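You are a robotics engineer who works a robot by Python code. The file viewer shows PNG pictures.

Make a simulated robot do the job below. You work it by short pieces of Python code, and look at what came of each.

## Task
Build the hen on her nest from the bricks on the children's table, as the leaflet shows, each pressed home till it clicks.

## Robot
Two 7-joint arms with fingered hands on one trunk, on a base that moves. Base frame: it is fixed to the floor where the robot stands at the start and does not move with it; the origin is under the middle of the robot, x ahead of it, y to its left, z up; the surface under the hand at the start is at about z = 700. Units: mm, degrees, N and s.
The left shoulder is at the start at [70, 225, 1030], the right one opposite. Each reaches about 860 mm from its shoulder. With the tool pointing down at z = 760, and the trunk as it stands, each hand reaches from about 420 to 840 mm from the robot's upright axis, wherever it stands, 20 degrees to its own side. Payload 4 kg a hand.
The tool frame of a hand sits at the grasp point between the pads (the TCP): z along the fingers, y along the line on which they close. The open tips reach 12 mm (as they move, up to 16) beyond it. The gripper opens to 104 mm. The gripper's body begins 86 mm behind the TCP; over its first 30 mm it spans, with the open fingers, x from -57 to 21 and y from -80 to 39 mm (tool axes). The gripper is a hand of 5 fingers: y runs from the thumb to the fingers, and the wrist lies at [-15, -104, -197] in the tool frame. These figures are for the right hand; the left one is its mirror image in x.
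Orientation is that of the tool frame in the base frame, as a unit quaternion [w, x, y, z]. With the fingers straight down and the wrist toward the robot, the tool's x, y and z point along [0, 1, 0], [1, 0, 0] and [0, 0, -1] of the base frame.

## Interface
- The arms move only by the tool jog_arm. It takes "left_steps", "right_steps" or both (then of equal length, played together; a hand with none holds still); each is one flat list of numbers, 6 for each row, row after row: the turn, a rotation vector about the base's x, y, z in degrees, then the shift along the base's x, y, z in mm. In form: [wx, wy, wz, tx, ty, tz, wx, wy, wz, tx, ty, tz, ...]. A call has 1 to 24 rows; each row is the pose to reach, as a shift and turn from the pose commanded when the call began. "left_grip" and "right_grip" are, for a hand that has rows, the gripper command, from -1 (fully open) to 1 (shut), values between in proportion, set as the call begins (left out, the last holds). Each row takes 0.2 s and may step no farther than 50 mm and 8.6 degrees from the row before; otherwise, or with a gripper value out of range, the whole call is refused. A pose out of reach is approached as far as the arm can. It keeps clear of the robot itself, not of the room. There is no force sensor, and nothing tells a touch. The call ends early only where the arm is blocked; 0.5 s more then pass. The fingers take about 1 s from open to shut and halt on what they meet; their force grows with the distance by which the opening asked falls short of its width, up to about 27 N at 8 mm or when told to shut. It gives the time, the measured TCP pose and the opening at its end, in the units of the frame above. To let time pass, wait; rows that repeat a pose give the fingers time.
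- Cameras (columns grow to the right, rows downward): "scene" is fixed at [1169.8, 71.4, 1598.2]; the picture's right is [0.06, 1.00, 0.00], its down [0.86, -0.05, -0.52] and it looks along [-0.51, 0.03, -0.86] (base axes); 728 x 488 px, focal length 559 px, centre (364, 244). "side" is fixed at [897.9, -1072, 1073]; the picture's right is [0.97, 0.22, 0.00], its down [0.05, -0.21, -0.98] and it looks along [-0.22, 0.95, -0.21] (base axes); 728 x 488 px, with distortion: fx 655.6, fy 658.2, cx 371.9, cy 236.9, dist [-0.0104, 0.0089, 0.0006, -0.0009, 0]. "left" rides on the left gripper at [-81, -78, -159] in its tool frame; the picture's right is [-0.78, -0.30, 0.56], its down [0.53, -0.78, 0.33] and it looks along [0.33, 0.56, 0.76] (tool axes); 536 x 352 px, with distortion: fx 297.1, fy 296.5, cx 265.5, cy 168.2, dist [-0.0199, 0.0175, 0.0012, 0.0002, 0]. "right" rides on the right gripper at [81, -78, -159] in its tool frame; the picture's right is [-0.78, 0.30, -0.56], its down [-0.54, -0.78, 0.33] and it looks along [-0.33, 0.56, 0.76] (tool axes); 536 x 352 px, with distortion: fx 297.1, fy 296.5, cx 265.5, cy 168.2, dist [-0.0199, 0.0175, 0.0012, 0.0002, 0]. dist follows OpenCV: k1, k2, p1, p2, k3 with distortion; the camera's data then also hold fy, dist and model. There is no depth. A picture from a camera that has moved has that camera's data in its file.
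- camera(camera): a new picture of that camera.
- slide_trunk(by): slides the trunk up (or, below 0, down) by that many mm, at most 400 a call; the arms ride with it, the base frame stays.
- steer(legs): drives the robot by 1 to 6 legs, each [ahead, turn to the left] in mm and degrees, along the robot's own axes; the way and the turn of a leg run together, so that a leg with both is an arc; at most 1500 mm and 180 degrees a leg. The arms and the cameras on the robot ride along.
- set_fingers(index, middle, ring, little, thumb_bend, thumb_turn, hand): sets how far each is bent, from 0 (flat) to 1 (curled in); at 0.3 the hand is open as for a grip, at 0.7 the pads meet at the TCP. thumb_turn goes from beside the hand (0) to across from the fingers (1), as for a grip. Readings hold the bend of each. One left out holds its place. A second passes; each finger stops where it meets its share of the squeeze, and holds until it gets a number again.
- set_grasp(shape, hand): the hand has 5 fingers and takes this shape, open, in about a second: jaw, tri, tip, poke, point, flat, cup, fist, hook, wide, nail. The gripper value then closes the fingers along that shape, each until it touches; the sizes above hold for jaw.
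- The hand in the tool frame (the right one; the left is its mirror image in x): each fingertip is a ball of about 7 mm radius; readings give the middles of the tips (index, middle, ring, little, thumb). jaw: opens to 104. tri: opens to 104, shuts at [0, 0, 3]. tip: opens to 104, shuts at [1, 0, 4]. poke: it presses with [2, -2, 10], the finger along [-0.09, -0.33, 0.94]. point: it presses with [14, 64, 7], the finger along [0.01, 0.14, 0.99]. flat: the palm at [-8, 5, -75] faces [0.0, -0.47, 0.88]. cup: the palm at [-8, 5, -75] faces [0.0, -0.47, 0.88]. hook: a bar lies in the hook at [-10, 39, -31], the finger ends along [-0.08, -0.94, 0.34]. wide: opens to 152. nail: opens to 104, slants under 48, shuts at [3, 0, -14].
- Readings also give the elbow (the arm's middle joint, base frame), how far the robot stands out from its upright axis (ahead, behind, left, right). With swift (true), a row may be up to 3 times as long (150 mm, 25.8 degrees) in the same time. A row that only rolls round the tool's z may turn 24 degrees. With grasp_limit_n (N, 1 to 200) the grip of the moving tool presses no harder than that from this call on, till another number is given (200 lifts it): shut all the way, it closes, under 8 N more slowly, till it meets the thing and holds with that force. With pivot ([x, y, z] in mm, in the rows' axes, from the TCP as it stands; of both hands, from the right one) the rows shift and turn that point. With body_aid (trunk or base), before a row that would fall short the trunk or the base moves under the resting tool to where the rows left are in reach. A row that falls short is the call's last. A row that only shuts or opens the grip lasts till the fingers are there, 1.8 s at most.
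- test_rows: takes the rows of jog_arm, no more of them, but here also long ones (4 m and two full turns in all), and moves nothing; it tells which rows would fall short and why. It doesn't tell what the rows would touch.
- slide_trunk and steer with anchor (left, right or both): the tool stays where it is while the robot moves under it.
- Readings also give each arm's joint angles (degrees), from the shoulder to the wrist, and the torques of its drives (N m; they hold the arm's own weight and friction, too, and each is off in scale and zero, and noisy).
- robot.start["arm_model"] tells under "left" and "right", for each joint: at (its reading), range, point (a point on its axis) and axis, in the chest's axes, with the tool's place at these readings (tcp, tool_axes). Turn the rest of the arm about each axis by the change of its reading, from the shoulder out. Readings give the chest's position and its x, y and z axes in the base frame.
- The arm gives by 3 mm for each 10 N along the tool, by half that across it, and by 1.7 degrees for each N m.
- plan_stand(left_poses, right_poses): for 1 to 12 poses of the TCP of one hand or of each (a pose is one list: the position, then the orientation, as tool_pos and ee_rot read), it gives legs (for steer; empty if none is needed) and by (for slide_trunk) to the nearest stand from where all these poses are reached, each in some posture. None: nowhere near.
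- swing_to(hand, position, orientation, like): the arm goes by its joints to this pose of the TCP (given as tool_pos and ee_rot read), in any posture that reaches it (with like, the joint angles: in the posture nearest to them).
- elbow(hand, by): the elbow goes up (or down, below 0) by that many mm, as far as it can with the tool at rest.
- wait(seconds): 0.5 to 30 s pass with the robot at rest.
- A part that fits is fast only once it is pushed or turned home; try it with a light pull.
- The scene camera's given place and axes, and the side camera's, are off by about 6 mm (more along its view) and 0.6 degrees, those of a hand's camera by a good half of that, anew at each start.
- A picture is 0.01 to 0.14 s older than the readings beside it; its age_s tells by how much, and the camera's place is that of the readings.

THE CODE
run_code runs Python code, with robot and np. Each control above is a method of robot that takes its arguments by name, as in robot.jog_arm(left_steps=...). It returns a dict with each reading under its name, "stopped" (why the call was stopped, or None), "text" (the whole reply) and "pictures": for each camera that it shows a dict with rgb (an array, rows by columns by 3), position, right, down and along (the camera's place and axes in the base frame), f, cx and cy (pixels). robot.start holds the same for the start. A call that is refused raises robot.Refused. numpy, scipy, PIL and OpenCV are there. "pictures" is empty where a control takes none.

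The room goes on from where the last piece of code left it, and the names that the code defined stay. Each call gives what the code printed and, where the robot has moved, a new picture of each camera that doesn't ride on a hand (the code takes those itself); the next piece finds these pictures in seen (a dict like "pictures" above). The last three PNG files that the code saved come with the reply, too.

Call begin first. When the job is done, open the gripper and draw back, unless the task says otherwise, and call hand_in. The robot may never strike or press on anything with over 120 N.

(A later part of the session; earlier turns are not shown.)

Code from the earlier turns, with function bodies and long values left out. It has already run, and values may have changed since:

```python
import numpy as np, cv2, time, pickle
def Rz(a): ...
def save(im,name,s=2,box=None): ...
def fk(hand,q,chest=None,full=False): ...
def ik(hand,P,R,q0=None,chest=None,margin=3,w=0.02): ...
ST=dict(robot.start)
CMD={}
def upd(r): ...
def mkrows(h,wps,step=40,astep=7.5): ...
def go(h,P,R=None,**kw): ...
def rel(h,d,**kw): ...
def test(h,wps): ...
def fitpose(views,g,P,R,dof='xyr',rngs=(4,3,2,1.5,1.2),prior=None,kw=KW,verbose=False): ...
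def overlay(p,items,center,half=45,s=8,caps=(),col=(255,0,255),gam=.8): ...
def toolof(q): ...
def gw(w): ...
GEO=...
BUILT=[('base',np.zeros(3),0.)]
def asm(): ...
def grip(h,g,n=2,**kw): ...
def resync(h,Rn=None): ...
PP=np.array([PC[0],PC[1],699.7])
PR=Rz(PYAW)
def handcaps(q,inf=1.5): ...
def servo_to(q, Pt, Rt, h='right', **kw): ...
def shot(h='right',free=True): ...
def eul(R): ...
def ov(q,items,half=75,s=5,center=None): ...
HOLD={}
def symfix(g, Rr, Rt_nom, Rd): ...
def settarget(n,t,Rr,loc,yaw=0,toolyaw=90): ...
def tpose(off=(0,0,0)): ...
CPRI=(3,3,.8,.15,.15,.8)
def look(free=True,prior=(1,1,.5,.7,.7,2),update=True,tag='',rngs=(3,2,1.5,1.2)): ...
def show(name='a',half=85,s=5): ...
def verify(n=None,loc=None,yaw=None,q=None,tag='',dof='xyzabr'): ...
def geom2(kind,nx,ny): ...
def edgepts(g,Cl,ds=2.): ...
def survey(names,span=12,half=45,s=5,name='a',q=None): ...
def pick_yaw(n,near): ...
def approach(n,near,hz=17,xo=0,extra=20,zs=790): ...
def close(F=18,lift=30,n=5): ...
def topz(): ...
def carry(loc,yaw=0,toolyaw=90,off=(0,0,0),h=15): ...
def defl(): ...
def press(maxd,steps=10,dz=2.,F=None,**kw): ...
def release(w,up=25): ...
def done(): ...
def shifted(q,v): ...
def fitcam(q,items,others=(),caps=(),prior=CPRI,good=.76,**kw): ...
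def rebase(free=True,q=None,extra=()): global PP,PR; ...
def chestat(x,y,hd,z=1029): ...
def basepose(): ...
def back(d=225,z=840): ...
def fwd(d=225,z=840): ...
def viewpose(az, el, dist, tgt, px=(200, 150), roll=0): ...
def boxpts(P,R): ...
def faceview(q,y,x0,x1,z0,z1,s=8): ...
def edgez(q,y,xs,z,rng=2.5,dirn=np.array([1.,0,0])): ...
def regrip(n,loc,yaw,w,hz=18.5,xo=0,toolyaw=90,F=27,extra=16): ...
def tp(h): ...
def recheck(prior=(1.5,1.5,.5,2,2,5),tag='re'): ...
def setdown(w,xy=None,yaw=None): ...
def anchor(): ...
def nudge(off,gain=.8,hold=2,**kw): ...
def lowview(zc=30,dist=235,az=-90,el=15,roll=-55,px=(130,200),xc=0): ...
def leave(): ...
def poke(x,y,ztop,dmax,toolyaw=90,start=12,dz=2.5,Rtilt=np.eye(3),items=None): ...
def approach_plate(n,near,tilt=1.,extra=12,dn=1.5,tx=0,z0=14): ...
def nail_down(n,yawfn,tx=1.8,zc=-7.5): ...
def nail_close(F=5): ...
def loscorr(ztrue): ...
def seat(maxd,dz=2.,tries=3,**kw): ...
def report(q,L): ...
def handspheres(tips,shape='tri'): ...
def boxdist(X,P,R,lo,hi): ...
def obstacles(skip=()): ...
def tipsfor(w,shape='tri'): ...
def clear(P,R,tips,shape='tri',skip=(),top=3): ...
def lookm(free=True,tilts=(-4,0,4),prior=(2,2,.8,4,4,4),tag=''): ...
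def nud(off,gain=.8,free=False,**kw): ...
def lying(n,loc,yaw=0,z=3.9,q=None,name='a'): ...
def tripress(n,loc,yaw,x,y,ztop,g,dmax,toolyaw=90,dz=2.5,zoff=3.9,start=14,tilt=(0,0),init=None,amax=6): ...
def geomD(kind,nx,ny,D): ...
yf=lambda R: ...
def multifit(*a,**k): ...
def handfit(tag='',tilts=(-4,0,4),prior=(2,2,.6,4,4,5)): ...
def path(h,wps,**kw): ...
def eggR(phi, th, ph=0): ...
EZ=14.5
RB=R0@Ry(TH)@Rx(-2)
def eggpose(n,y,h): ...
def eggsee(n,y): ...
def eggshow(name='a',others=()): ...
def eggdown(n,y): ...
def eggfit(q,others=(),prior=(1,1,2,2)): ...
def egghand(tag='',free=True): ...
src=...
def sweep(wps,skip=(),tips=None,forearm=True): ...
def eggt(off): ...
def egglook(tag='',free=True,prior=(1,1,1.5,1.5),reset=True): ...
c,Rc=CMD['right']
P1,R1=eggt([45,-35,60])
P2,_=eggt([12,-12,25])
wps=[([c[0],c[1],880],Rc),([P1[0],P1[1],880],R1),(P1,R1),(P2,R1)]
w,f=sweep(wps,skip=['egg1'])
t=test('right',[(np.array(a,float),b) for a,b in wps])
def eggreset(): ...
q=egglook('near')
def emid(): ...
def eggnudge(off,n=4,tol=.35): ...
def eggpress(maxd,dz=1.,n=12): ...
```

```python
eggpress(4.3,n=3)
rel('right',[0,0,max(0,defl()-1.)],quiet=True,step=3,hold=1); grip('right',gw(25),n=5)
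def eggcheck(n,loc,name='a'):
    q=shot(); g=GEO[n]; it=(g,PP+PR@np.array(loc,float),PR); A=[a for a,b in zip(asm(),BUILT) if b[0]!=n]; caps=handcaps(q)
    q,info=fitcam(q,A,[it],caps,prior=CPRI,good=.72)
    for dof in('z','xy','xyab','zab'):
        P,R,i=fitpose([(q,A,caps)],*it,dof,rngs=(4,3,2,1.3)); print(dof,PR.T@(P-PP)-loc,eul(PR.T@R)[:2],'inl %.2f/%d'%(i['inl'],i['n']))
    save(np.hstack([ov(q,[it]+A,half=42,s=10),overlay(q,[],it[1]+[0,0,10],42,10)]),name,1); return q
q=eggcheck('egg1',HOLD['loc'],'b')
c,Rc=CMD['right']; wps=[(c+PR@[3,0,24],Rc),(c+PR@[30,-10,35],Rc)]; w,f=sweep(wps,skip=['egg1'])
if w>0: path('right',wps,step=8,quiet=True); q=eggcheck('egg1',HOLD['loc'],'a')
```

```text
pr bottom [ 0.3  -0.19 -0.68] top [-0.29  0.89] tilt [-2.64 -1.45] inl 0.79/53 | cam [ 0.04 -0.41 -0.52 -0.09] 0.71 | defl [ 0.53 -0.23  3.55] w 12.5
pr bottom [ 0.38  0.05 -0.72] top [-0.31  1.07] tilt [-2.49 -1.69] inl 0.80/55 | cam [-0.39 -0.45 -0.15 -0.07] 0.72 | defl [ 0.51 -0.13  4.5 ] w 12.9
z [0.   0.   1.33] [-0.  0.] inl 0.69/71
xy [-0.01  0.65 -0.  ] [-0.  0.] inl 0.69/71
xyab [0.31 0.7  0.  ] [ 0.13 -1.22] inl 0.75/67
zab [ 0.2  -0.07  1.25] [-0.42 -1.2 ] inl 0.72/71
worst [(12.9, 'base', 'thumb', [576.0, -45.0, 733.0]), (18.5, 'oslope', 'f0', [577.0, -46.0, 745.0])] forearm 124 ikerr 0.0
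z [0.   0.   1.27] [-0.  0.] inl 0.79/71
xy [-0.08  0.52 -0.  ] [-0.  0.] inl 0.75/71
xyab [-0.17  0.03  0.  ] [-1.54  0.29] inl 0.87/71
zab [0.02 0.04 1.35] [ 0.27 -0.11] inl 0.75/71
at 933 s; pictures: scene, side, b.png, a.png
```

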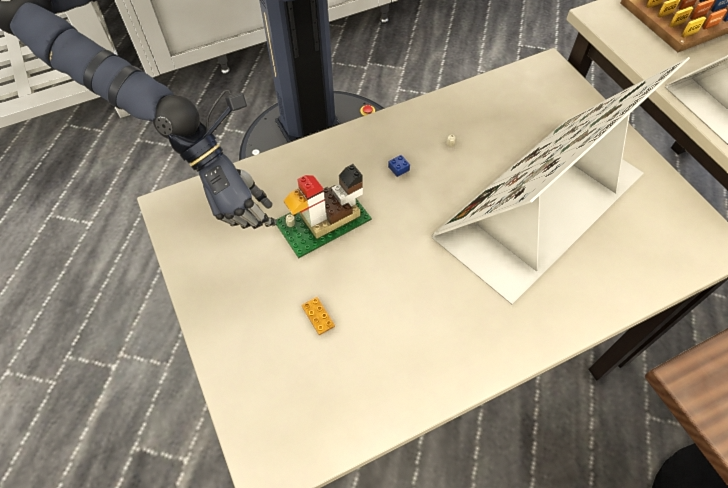

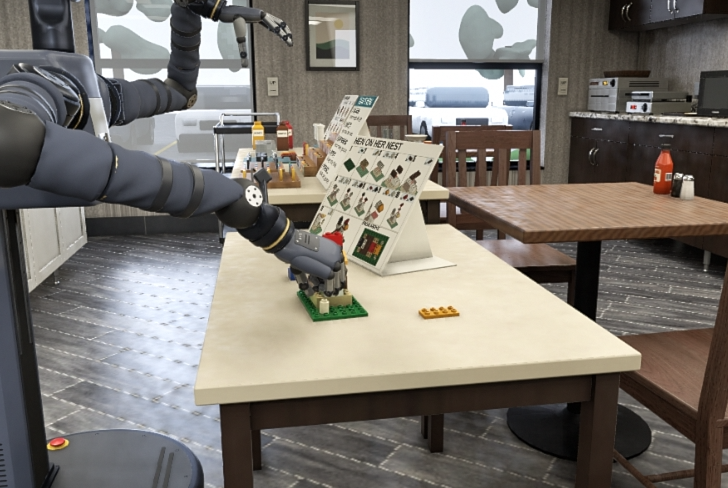

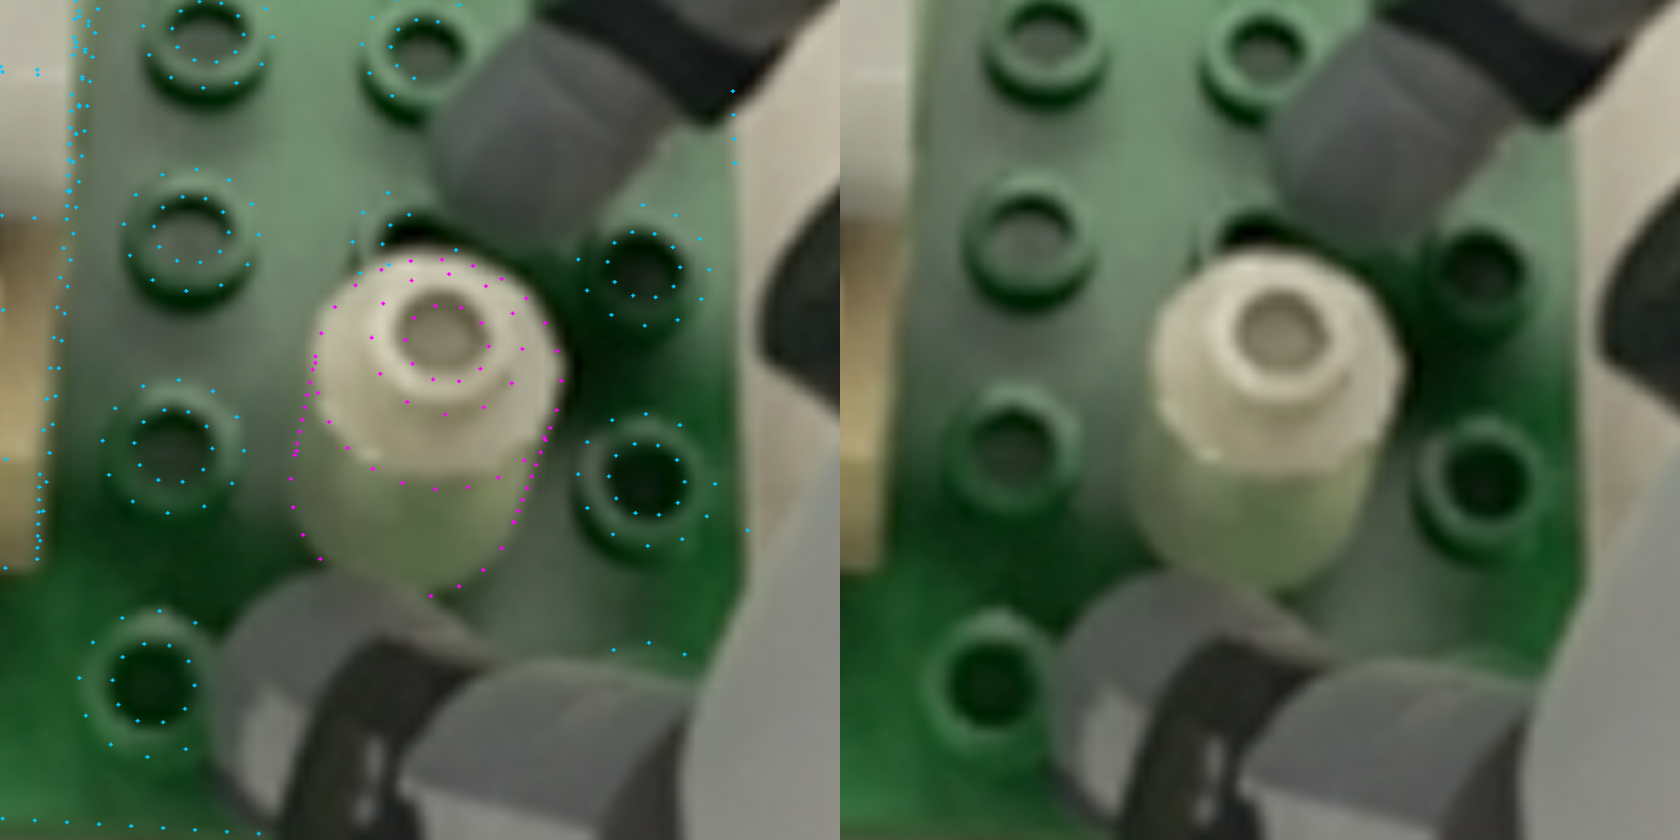

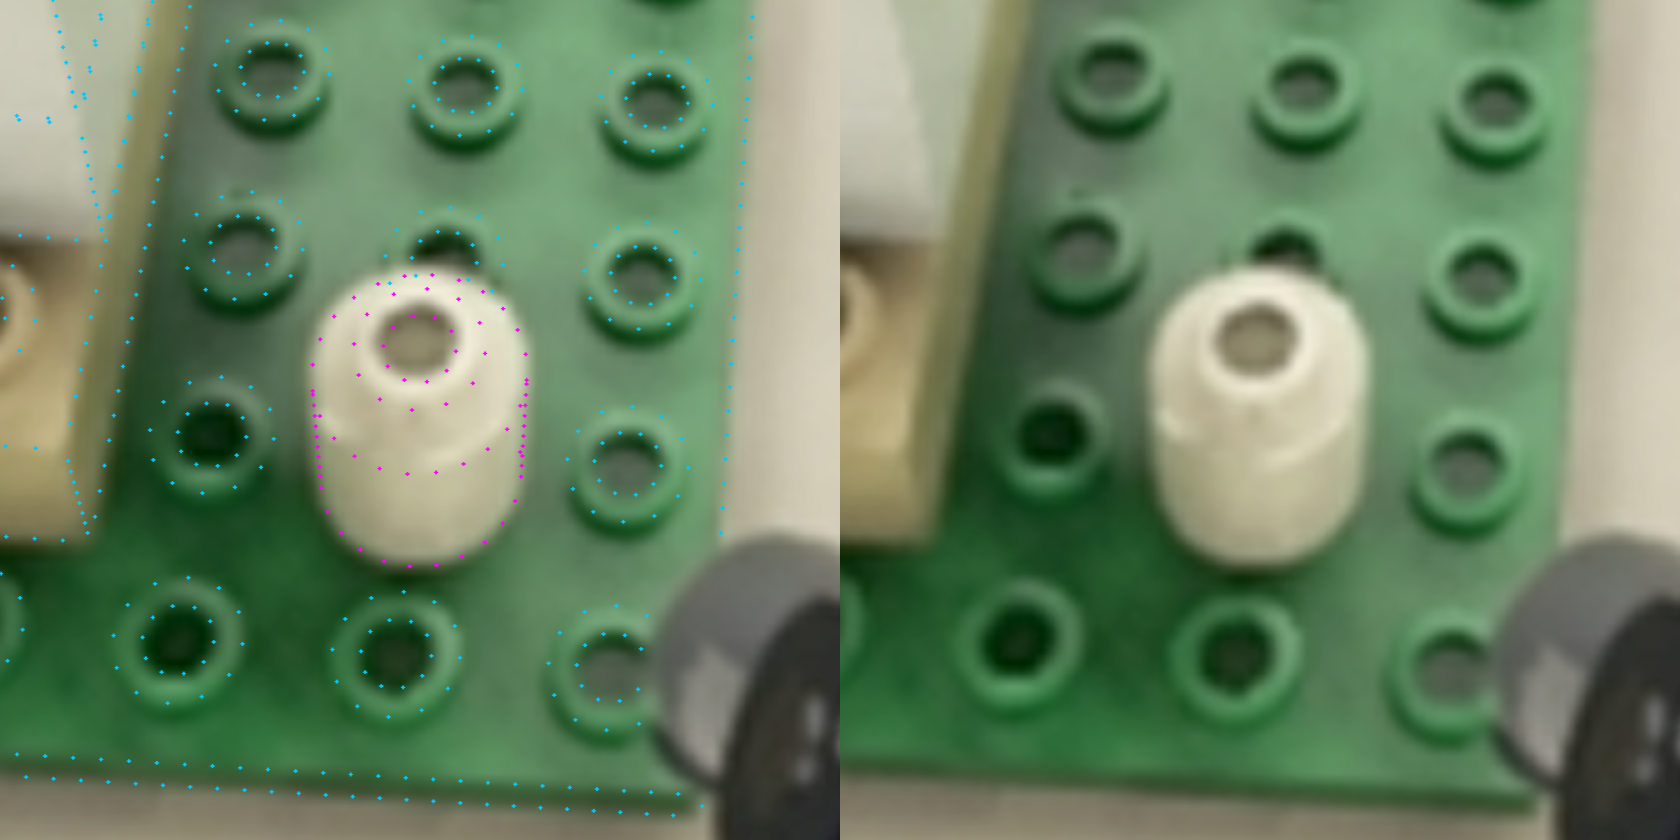

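```python
done(); rebase()
for az,el,dist,px,roll in((-90,15,235,(130,200),-55),(-70,12,225,(130,200),-55),(-60,10,225,(150,200),-55),(-45,10,225,(150,200),-55),(-30,10,225,(150,200),-55),(-45,12,215,(170,220),-50),(-30,12,215,(170,220),-50)):
    Pv,Rv=viewpose(az,el,dist,[56,-10,18],px,roll); qq,e=ik('right',Pv,Rv); pts=fk('right',qq,full=True)[2]
    print(az,el,np.round(Pv),clear(Pv,Rv,tipsfor(5,'tip'),'tip',top=3),np.round(qq).astype(int).tolist(),round(e,1),np.round(pts[3]),np.round(pts[5]))
```

```text
plate [567.33  18.68 699.2 ] -60.53 0.76 [ 0.18 -0.06 -0.29  0.25 -0.04 -0.02]
-90 15 [ 579. -110.  784.] [(45.4, 'oslope', 'f0'), (54.4, 'table', 'cam'), (60.5, 'rplate', 'f0')] [41, 86, -90, 120, -81, -50, 127] 0.1 [ 311. -463. 1019.] [ 407. -250.  815.]
-70 12 [ 609. -103.  779.] [(39.4, 'table', 'cam'), (43.3, 'oslope', 'f0'), (60.1, 'rplate', 'f0')] [34, 81, -76, 100, 56, 45, -9] 0.0 [ 320. -455. 1000.] [ 495. -294.  799.]
-60 10 [615. -95. 770.] [(31.9, 'table', 'cam'), (38.6, 'oslope', 'f0'), (54.6, 'rplate', 'f0')] [37, 76, -75, 88, 33, 51, 12] 0.0 [ 336. -440.  979.] [ 543. -305.  791.]
-45 10 [630. -85. 770.] [(31.9, 'table', 'cam'), (38.5, 'oslope', 'f0'), (54.5, 'rplate', 'f0')] [48, 67, -80, 70, 16, 68, 30] 0.0 [ 372. -403.  959.] [ 615. -307.  791.]
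-30 10 [641. -72. 770.] [(31.9, 'table', 'cam'), (34.7, 'oslope', 'f0'), (50.7, 'rplate', 'f0')] [58, 54, -88, 46, 9, 89, 38] 0.1 [ 418. -338.  944.] [ 684. -290.  791.]
-45 12 [622. -67. 763.] [(19.8, 'oslope', 'f0'), (35.8, 'rplate', 'f0'), (38.0, 'table', 'cam')] [51, 65, -83, 68, 13, 69, 37] 0.0 [ 383. -391.  955.] [ 625. -289.  789.]
-30 12 [629. -57. 763.] [(15.9, 'oslope', 'f0'), (31.9, 'rplate', 'f0'), (38.0, 'table', 'cam')] [60, 52, -91, 45, 7, 90, 43] 0.1 [ 425. -325.  944.] [ 689. -270.  789.]
at 933 s; pictures: none, as the robot has not moved
```

```python
c,Rc=CMD['right']; a=c+PR@[18,-22,25]; Pt,Rt=eggpose('egg2',52,EZ+45)
wps=[(a,Rc),([a[0],a[1],885],Rc),([Pt[0],Pt[1],885],Rt),([Pt[0],Pt[1],830],Rt),(Pt,Rt)]
w,f=sweep(wps,skip=['egg2']); t=test('right',[(np.array(a,float),b) for a,b in wps]); print(t[:30])
if w>8 and f>15 and t.startswith('every'):
    path('right',wps[:4],step=30,grip=gw(34),quiet=True); print(ST['right_elbow'],ST['right_joint angles'])
    if ST['right_elbow'][2]<950: upd(robot.elbow(hand='right',by=50)); resync('right'); print(ST['right_elbow'],ST['right_joint angles'])
    go('right',Pt,Rt,step=20,quiet=True); print(ST['right_elbow'])
    eggdown('egg2',52); eggshow(); print(ST['right_elbow'])
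```

```text
worst [(36.5, 'oslope', 'f0', [578.0, -84.0, 765.0]), (38.8, 'oslope', 'f0', [575.0, -93.0, 773.0])] forearm 97 ikerr 0.0
every row is in reach
right fi
[469.1, -169.8, 958.4] [70.8, 25.0, -79.5, 109.5, 53.9, -54.3, 69.2]
[453.5, -172.3, 917.6]
egg [388.82 287.8  699.8 ] inl 0.74/65 grip pt (along pinch, across, up) [-0.04 -0.69 32.38] tips [ 24.47  -0.65  32.48 -24.65  -1.07  32.08]
egg [388.77 287.95 699.8 ] inl 0.82/74 grip pt (along pinch, across, up) [-0.44  0.72 17.77] tips [ 24.07   0.75  18.04 -25.04   0.34  17.3 ]
egg [389.12 287.92 699.8 ] inl 0.80/69 grip pt (along pinch, across, up) [-0.26  1.09 18.04] tips [ 18.72   0.56  18.71 -20.57   0.94  17.97]
egg [389.33 288.62 699.8 ] inl 0.91/66 grip pt (along pinch, across, up) [-0.24 -0.41 14.61] tips [ 18.74  -0.94  15.28 -20.56  -0.56  14.54]
[443.7, -178.9, 900.0]
at 944 s; pictures: scene, side, a.png
```

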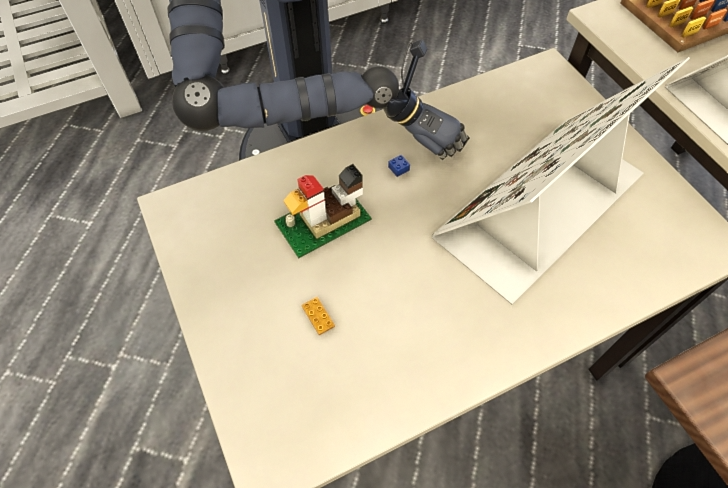

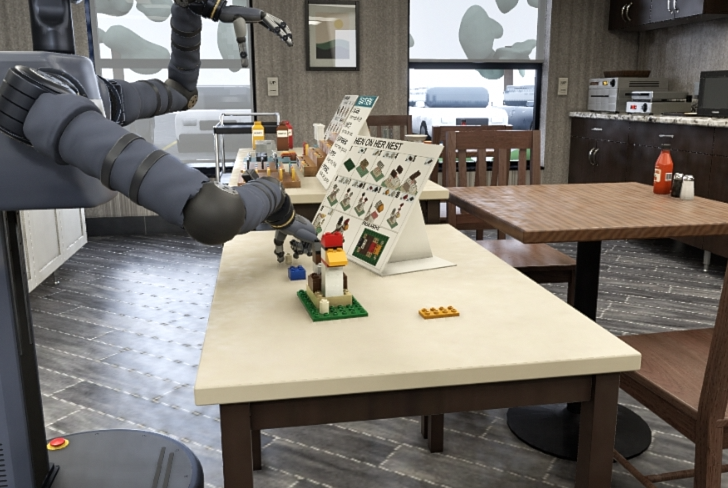

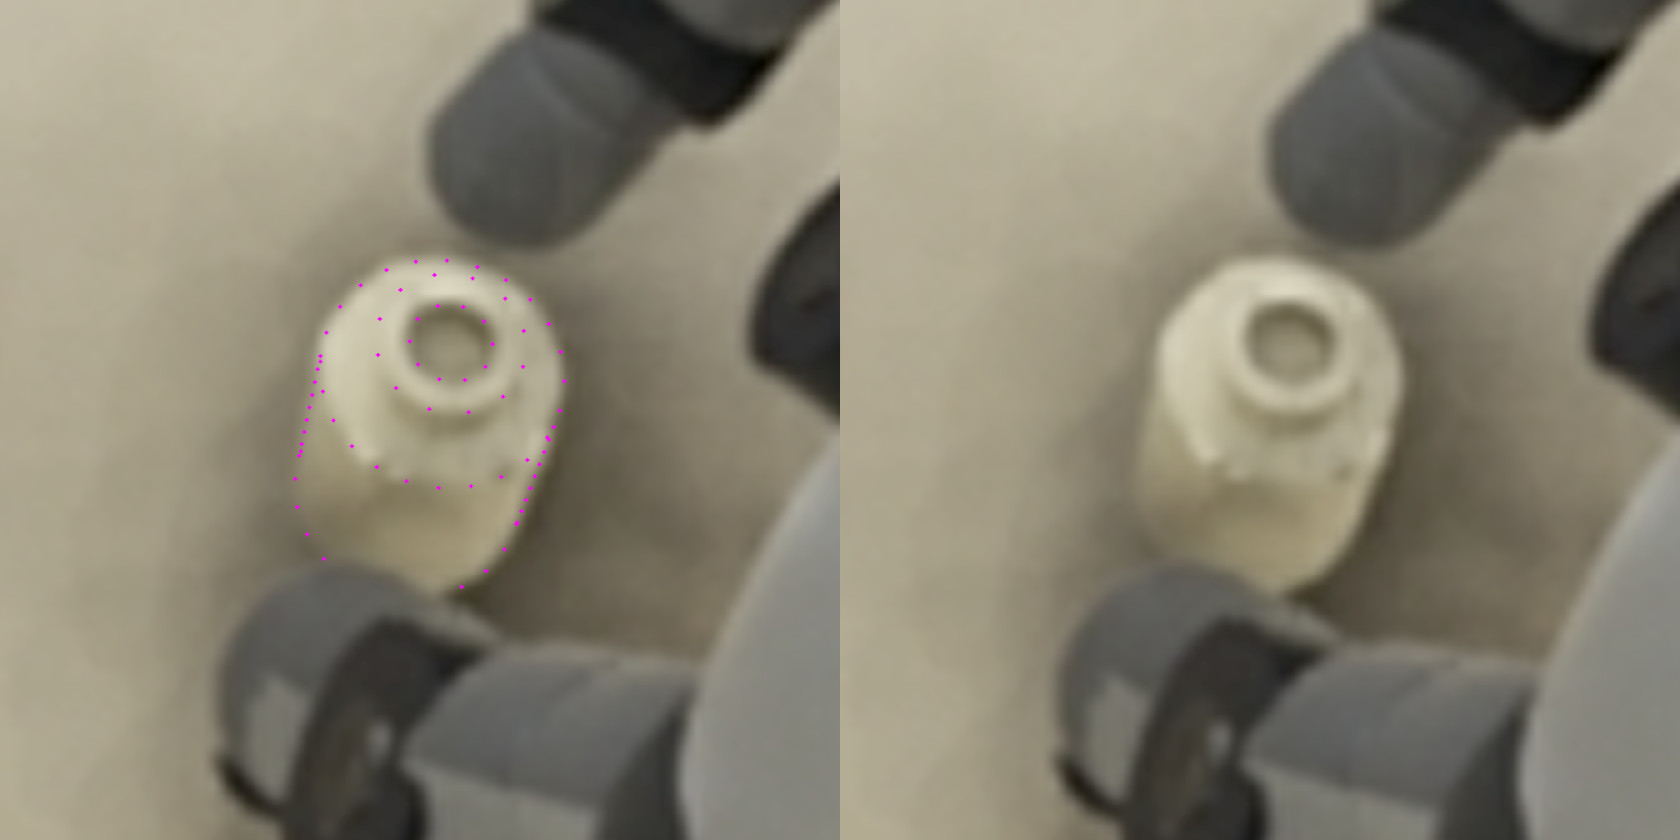

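```python
grip('right',1,n=6,grasp_limit_n=6); egghand('soft',free=False)
grip('right',1,n=4,grasp_limit_n=11); egghand('firm',free=False)
rel('right',[0,0,10],step=5,quiet=True,hold=1); egghand('lifted'); eggshow('c')
HOLD.update(loc=np.array([56,24,6.4]),yaw=117)
c,Rc=CMD['right']; P1,R1=eggt([50,25,55]); P2,_=eggt([14,6,22]); P3,_=eggt([0,0,10]); P4,_=eggt([0,0,-1])
wps=[([c[0],c[1],885],Rc),([520,60,905],Rz(54)@RB),([P1[0],P1[1],885],R1),(P1,R1),(P2,R1),(P3,R1)]
w,f=sweep(wps,skip=['egg2']); t=test('right',[(np.array(a,float),b) for a,b in wps]); print(t[:30]); print(clear(P4,R1,np.array(ST['right_fingertips']),'tip',skip=['egg2'],top=5))
if w>5 and f>15 and t.startswith('every') and np.abs(eul(HOLD['R'])[:2]).max()<5:
    path('right',wps[:3],step=30,quiet=True); print(ST['right_elbow'],ST['right_joint angles'])
    if ST['right_elbow'][2]<1000: upd(robot.elbow(hand='right',by=50)); resync('right'); print(ST['right_elbow'],ST['right_joint angles'])
    path('right',wps[3:4],step=20,quiet=True); print(ST['right_elbow'],ST['right_joint angles']); q=egglook('far'); save(q,'b',2); eggshow('a',asm())
```

```text
soft bottom [  1.11   0.45 -14.61] top [1.72 0.67 8.88] tilt [-0.53  1.48] inl 0.76/59 sd [0.21 0.27 1.32 1.06] w 11.4 [  0.2  13.4   3.7   0.  -11.8   3.1]
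firm bottom [  1.54   1.11 -14.61] top [2.38 1.2  8.88] tilt [-0.22  2.05] inl 0.85/53 sd [0.22 0.3  1.42 1.08] w 10.8 [  1.4  14.3   3.3   0.  -10.7   3.3]
lifted bottom [  1.59   1.21 -14.61] top [2.46 1.23 8.88] tilt [-0.05  2.12] inl 0.75/56 sd [0.22 0.29 1.39 1.11] w 10.8 [  1.4  14.3   3.3   0.  -10.7   3.3]
worst [(12.3, 'tanA', 'f0', [618.0, -21.0, 733.0]), (18.9, 'base', 'thumb', [624.0, -26.0, 739.0])] forearm 85 ikerr 0.0
every row is in reach
right fi
[(1.9, 'base', 'thumb'), (12.0, 'table', 'thumb'), (12.1, 'tanA', 'f0'), (20.9, 'w24', 'f0'), (21.5, 'egg1', 'thumb')]
[423.2, -359.7, 1000.7] [71.4, 59.5, -61.5, 72.9, 115.9, -70.9, -15.9]
[419.2, -351.4, 966.5] [60.0, 57.2, -62.0, 68.9, 117.3, -62.5, -26.3]
far bottom [49.33 24.37 54.69] top [49.04 25.15] tilt [-1.9 -0.7] inl 0.67/55 | cam [-0.15 -0.88 -0.36 -0.17] 0.72 | defl [ 0.46 -0.68 -0.32] w 10.2
at 954 s; pictures: scene, side, c.png, b.png, a.png
```

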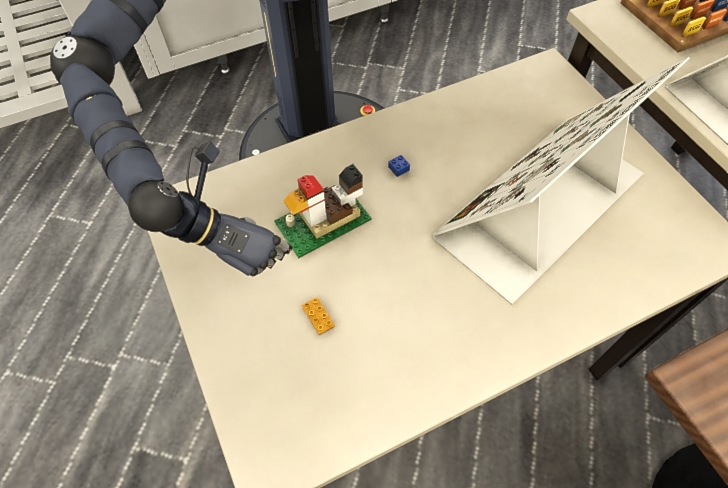

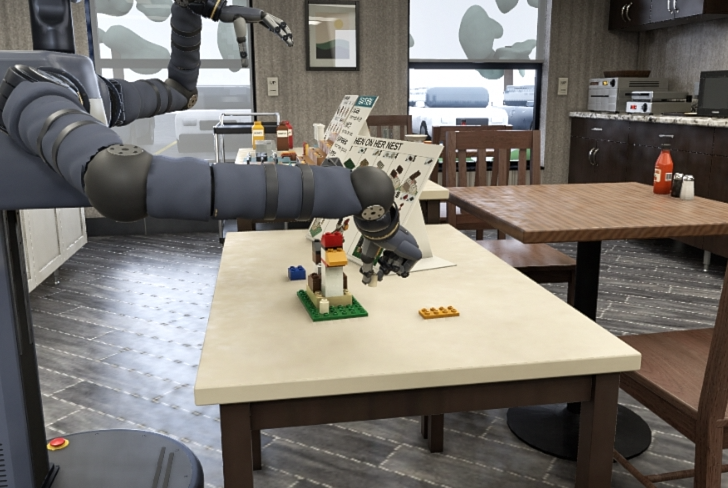

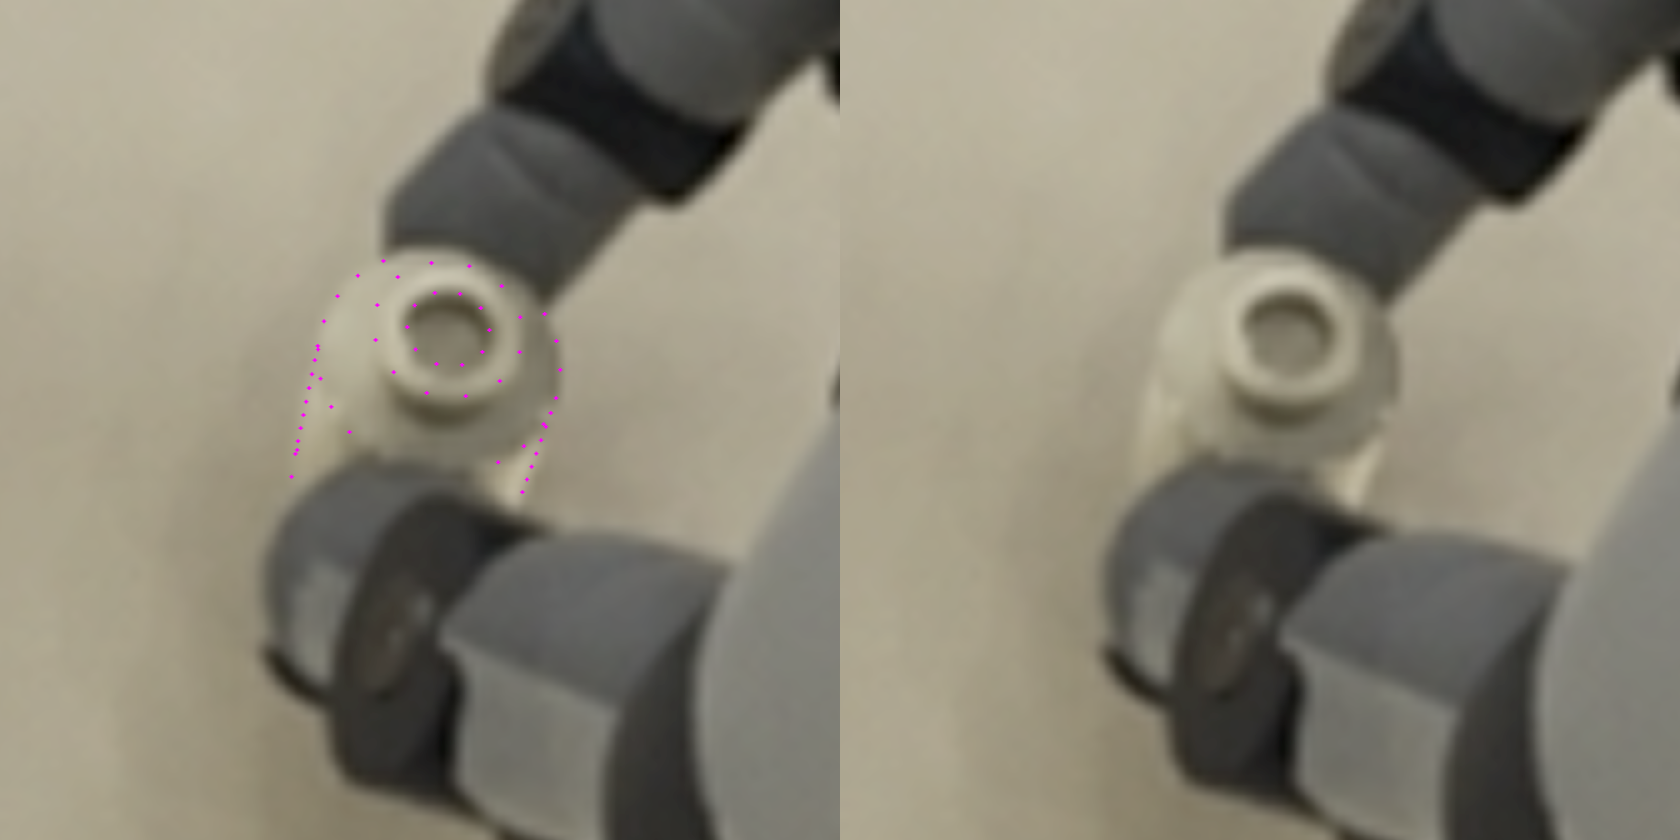

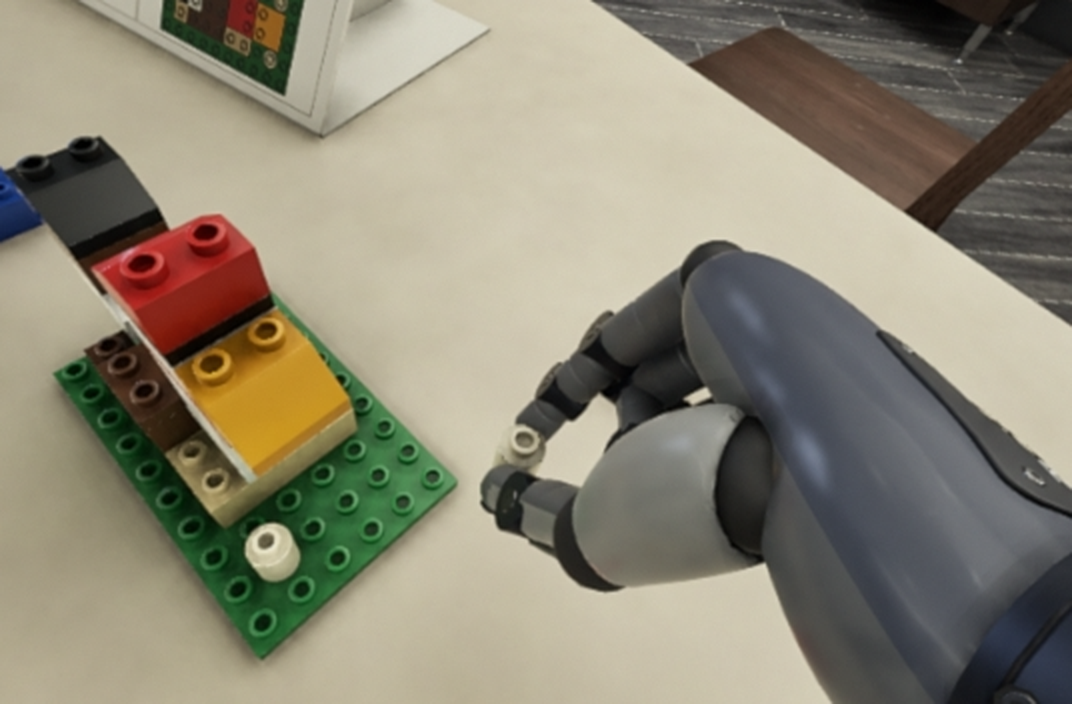

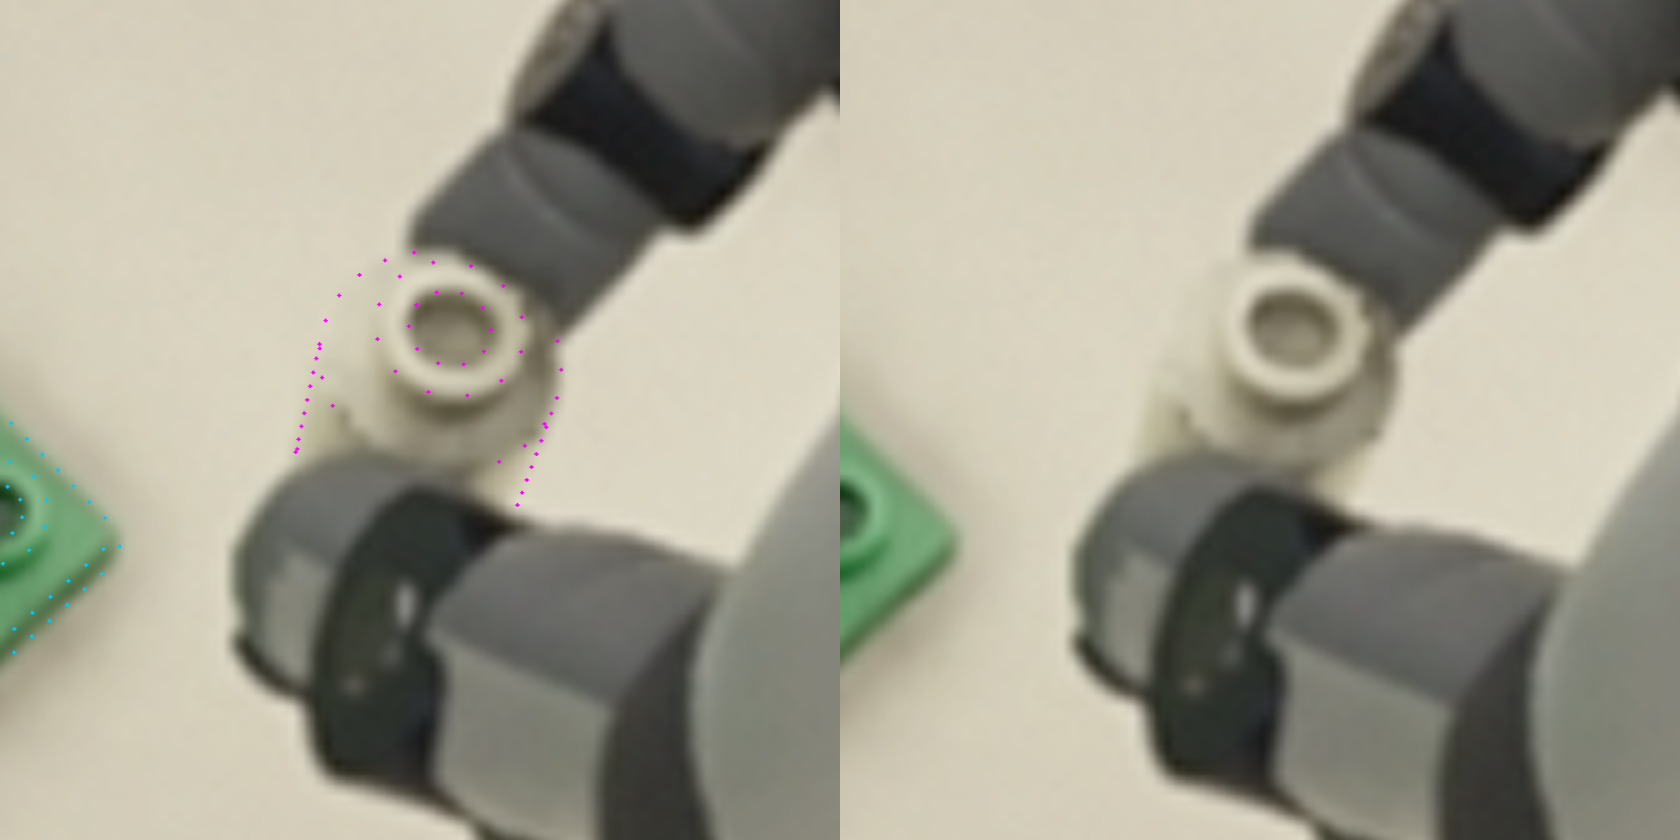

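```python
qf=HOLD['q']; g=GEO['egg1']; A=[a for a,b in zip(asm(),BUILT) if b[0]!='egg1']; loc=np.array([56,-24,6.4])
for dof in('z','xy','xyab','zab'):
    P,R,i=fitpose([(qf,A,handcaps(qf))],g,PP+PR@loc,PR,dof,rngs=(4,3,2,1.3)); print(dof,PR.T@(P-PP)-loc,eul(PR.T@R)[:2],'inl %.2f/%d'%(i['inl'],i['n']))
servo_to(HOLD['q'],*eggt([14,6,22]),step=12,quiet=True,hold=1); egglook('mid',prior=(1,1,4,4))
servo_to(HOLD['q'],*eggt([0,0,11]),step=6,quiet=True,hold=1); egglook('near',prior=(1,1,5,5)); q=egglook('near',prior=(1,1,5,5)); print(q['tips'][[0,4]])
save(q,'b',2); eggshow('a',asm())
```

```text
z [0.   0.   0.76] [-0.  0.] inl 0.55/75
xy [-0.38  0.46 -0.  ] [-0.  0.] inl 0.68/74
xyab [-1.44 -0.48  0.02] [-2.63  2.84] inl 0.72/69
zab [-0.61 -0.43  2.84] [-2.58  3.63] inl 0.72/71
mid bottom [14.23  5.7  21.83] top [14.02  6.22] tilt [-1.25 -0.51] inl 0.83/59 | cam [-1.   -0.42  0.06 -0.12] 0.7 | defl [-0.15 -1.29 -0.29] w 10.2
near bottom [ 0.66  1.34 11.34] top [0.22 0.93] tilt [ 1.02 -1.07] inl 0.71/55 | cam [-0.25 -0.26  0.01 -0.22] 0.71 | defl [ 0.2  -0.57  0.02] w 10.2
near bottom [ 0.7   1.13 11.34] top [0.23 0.93] tilt [ 0.5  -1.14] inl 0.72/54 | cam [-0.23 -0.22  0.01 -0.2 ] 0.71 | defl [ 0.16 -0.47  0.02] w 10.2
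[[  0.5  14.3   3.9]
 [  0.9 -11.4   3. ]]
at 957 s; pictures: scene, side, b.png, a.png
```

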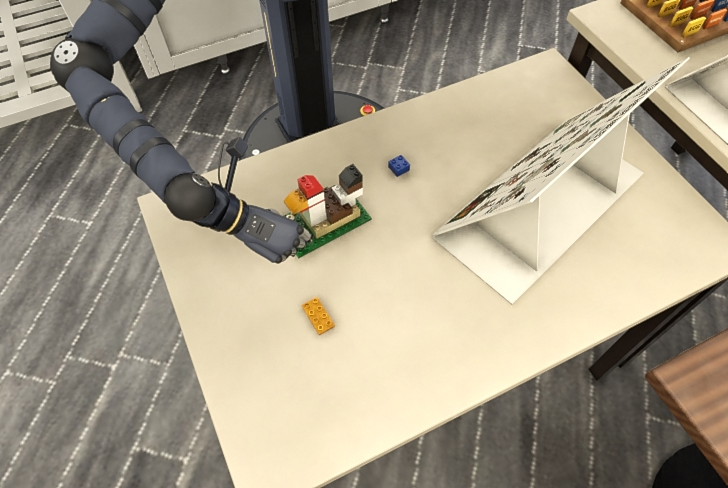

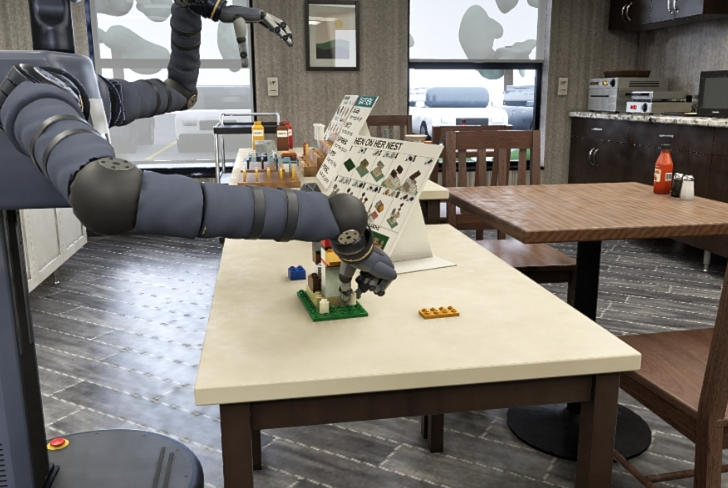

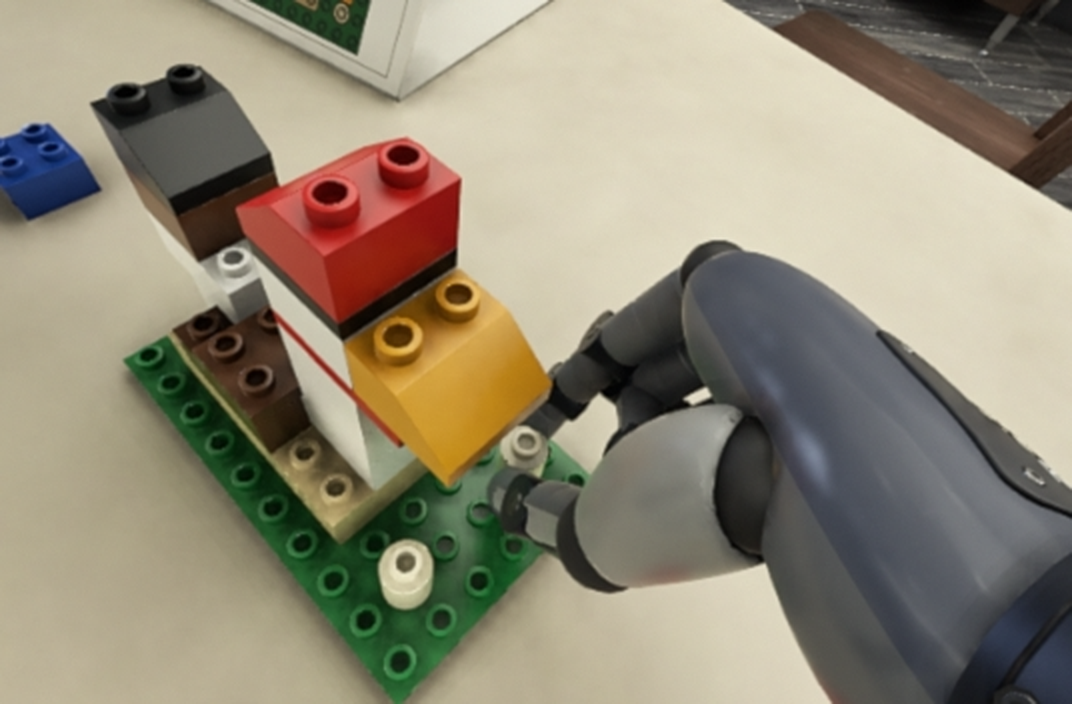

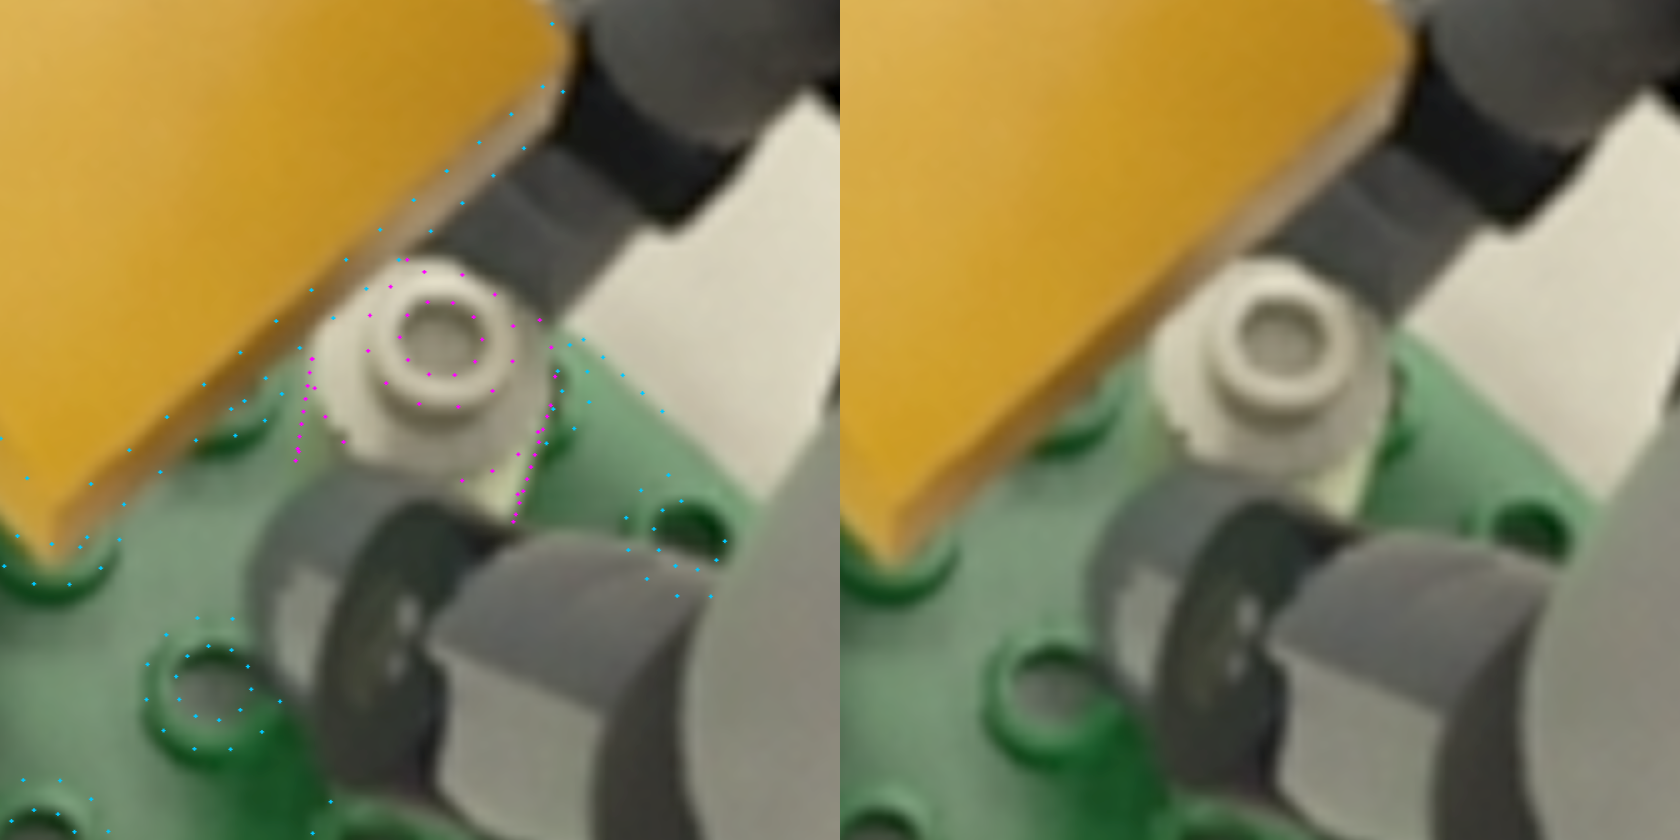

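```python
eggnudge([-.1,.25,5.5],n=5)
eggpress(2.2)
eggshow('a',asm())
```

```text
nu bottom [ 0.02 -0.    6.18] top [-0.09 -0.09] tilt [ 0.22 -0.27] inl 0.78/54 | cam [-0.1  -0.96  0.41 -0.13] 0.7 | defl [-0.08 -0.61  0.7 ] w 10.2
pr bottom [0.15 0.04 5.02] top [-0.04 -0.09] tilt [ 0.32 -0.46] inl 0.77/53 | cam [ 0.38 -0.34 -0.68 -0.17] 0.69 | defl [-0.05 -0.53  0.54] w 10.2
pr bottom [0.18 0.28 3.83] top [-0.09  0.08] tilt [ 0.48 -0.66] inl 0.76/54 | cam [ 0.27 -0.48 -0.51 -0.17] 0.7 | defl [-0.04 -0.4   0.35] w 10.2
pr bottom [0.28 0.96 3.05] top [-0.63 -0.43] tilt [ 3.39 -2.22] inl 0.75/56 | cam [-0.26 -0.43 -0.53 -0.03] 0.72 | defl [-0.28 -0.67  0.52] w 10.2
pr bottom [0.4  0.96 2.8 ] top [-0.33 -0.49] tilt [ 3.54 -1.78] inl 0.69/58 | cam [-0.49 -0.68 -0.39 -0.28] 0.69 | defl [-0.01 -0.77  1.26] w 10.3
pr bottom [0.34 1.03 2.06] top [-0.3  -0.37] tilt [ 3.41 -1.56] inl 0.66/58 | cam [-0.93  0.18  0.37 -0.18] 0.69 | defl [ 0.04 -0.7   1.52] w 10.3
pr bottom [0.34 1.02 1.24] top [-0.11 -0.33] tilt [ 3.3 -1.1] inl 0.70/57 | cam [-0.59 -0.7   0.32 -0.22] 0.71 | defl [ 0.11 -0.66  1.7 ] w 10.3
pr bottom [0.32 0.9  0.37] top [ 0.   -0.34] tilt [ 3.02 -0.77] inl 0.72/58 | cam [ 0.18 -0.66 -0.18 -0.17] 0.69 | defl [ 0.18 -0.66  1.83] w 10.3
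pr bottom [ 0.36  0.88 -0.37] top [ 0.08 -0.33] tilt [ 2.94 -0.68] inl 0.75/55 | cam [-0.15 -0.61 -0.44 -0.16] 0.69 | defl [ 0.21 -0.67  2.09] w 10.3
pr bottom [ 0.24  1.16 -0.56] top [-0.09 -0.03] tilt [ 2.9  -0.79] inl 0.74/53 | cam [-0.09 -0.54 -0.5  -0.16] 0.7 | defl [ 0.24 -0.55  2.91] w 10.3
at 962 s; pictures: scene, side, a.png
```

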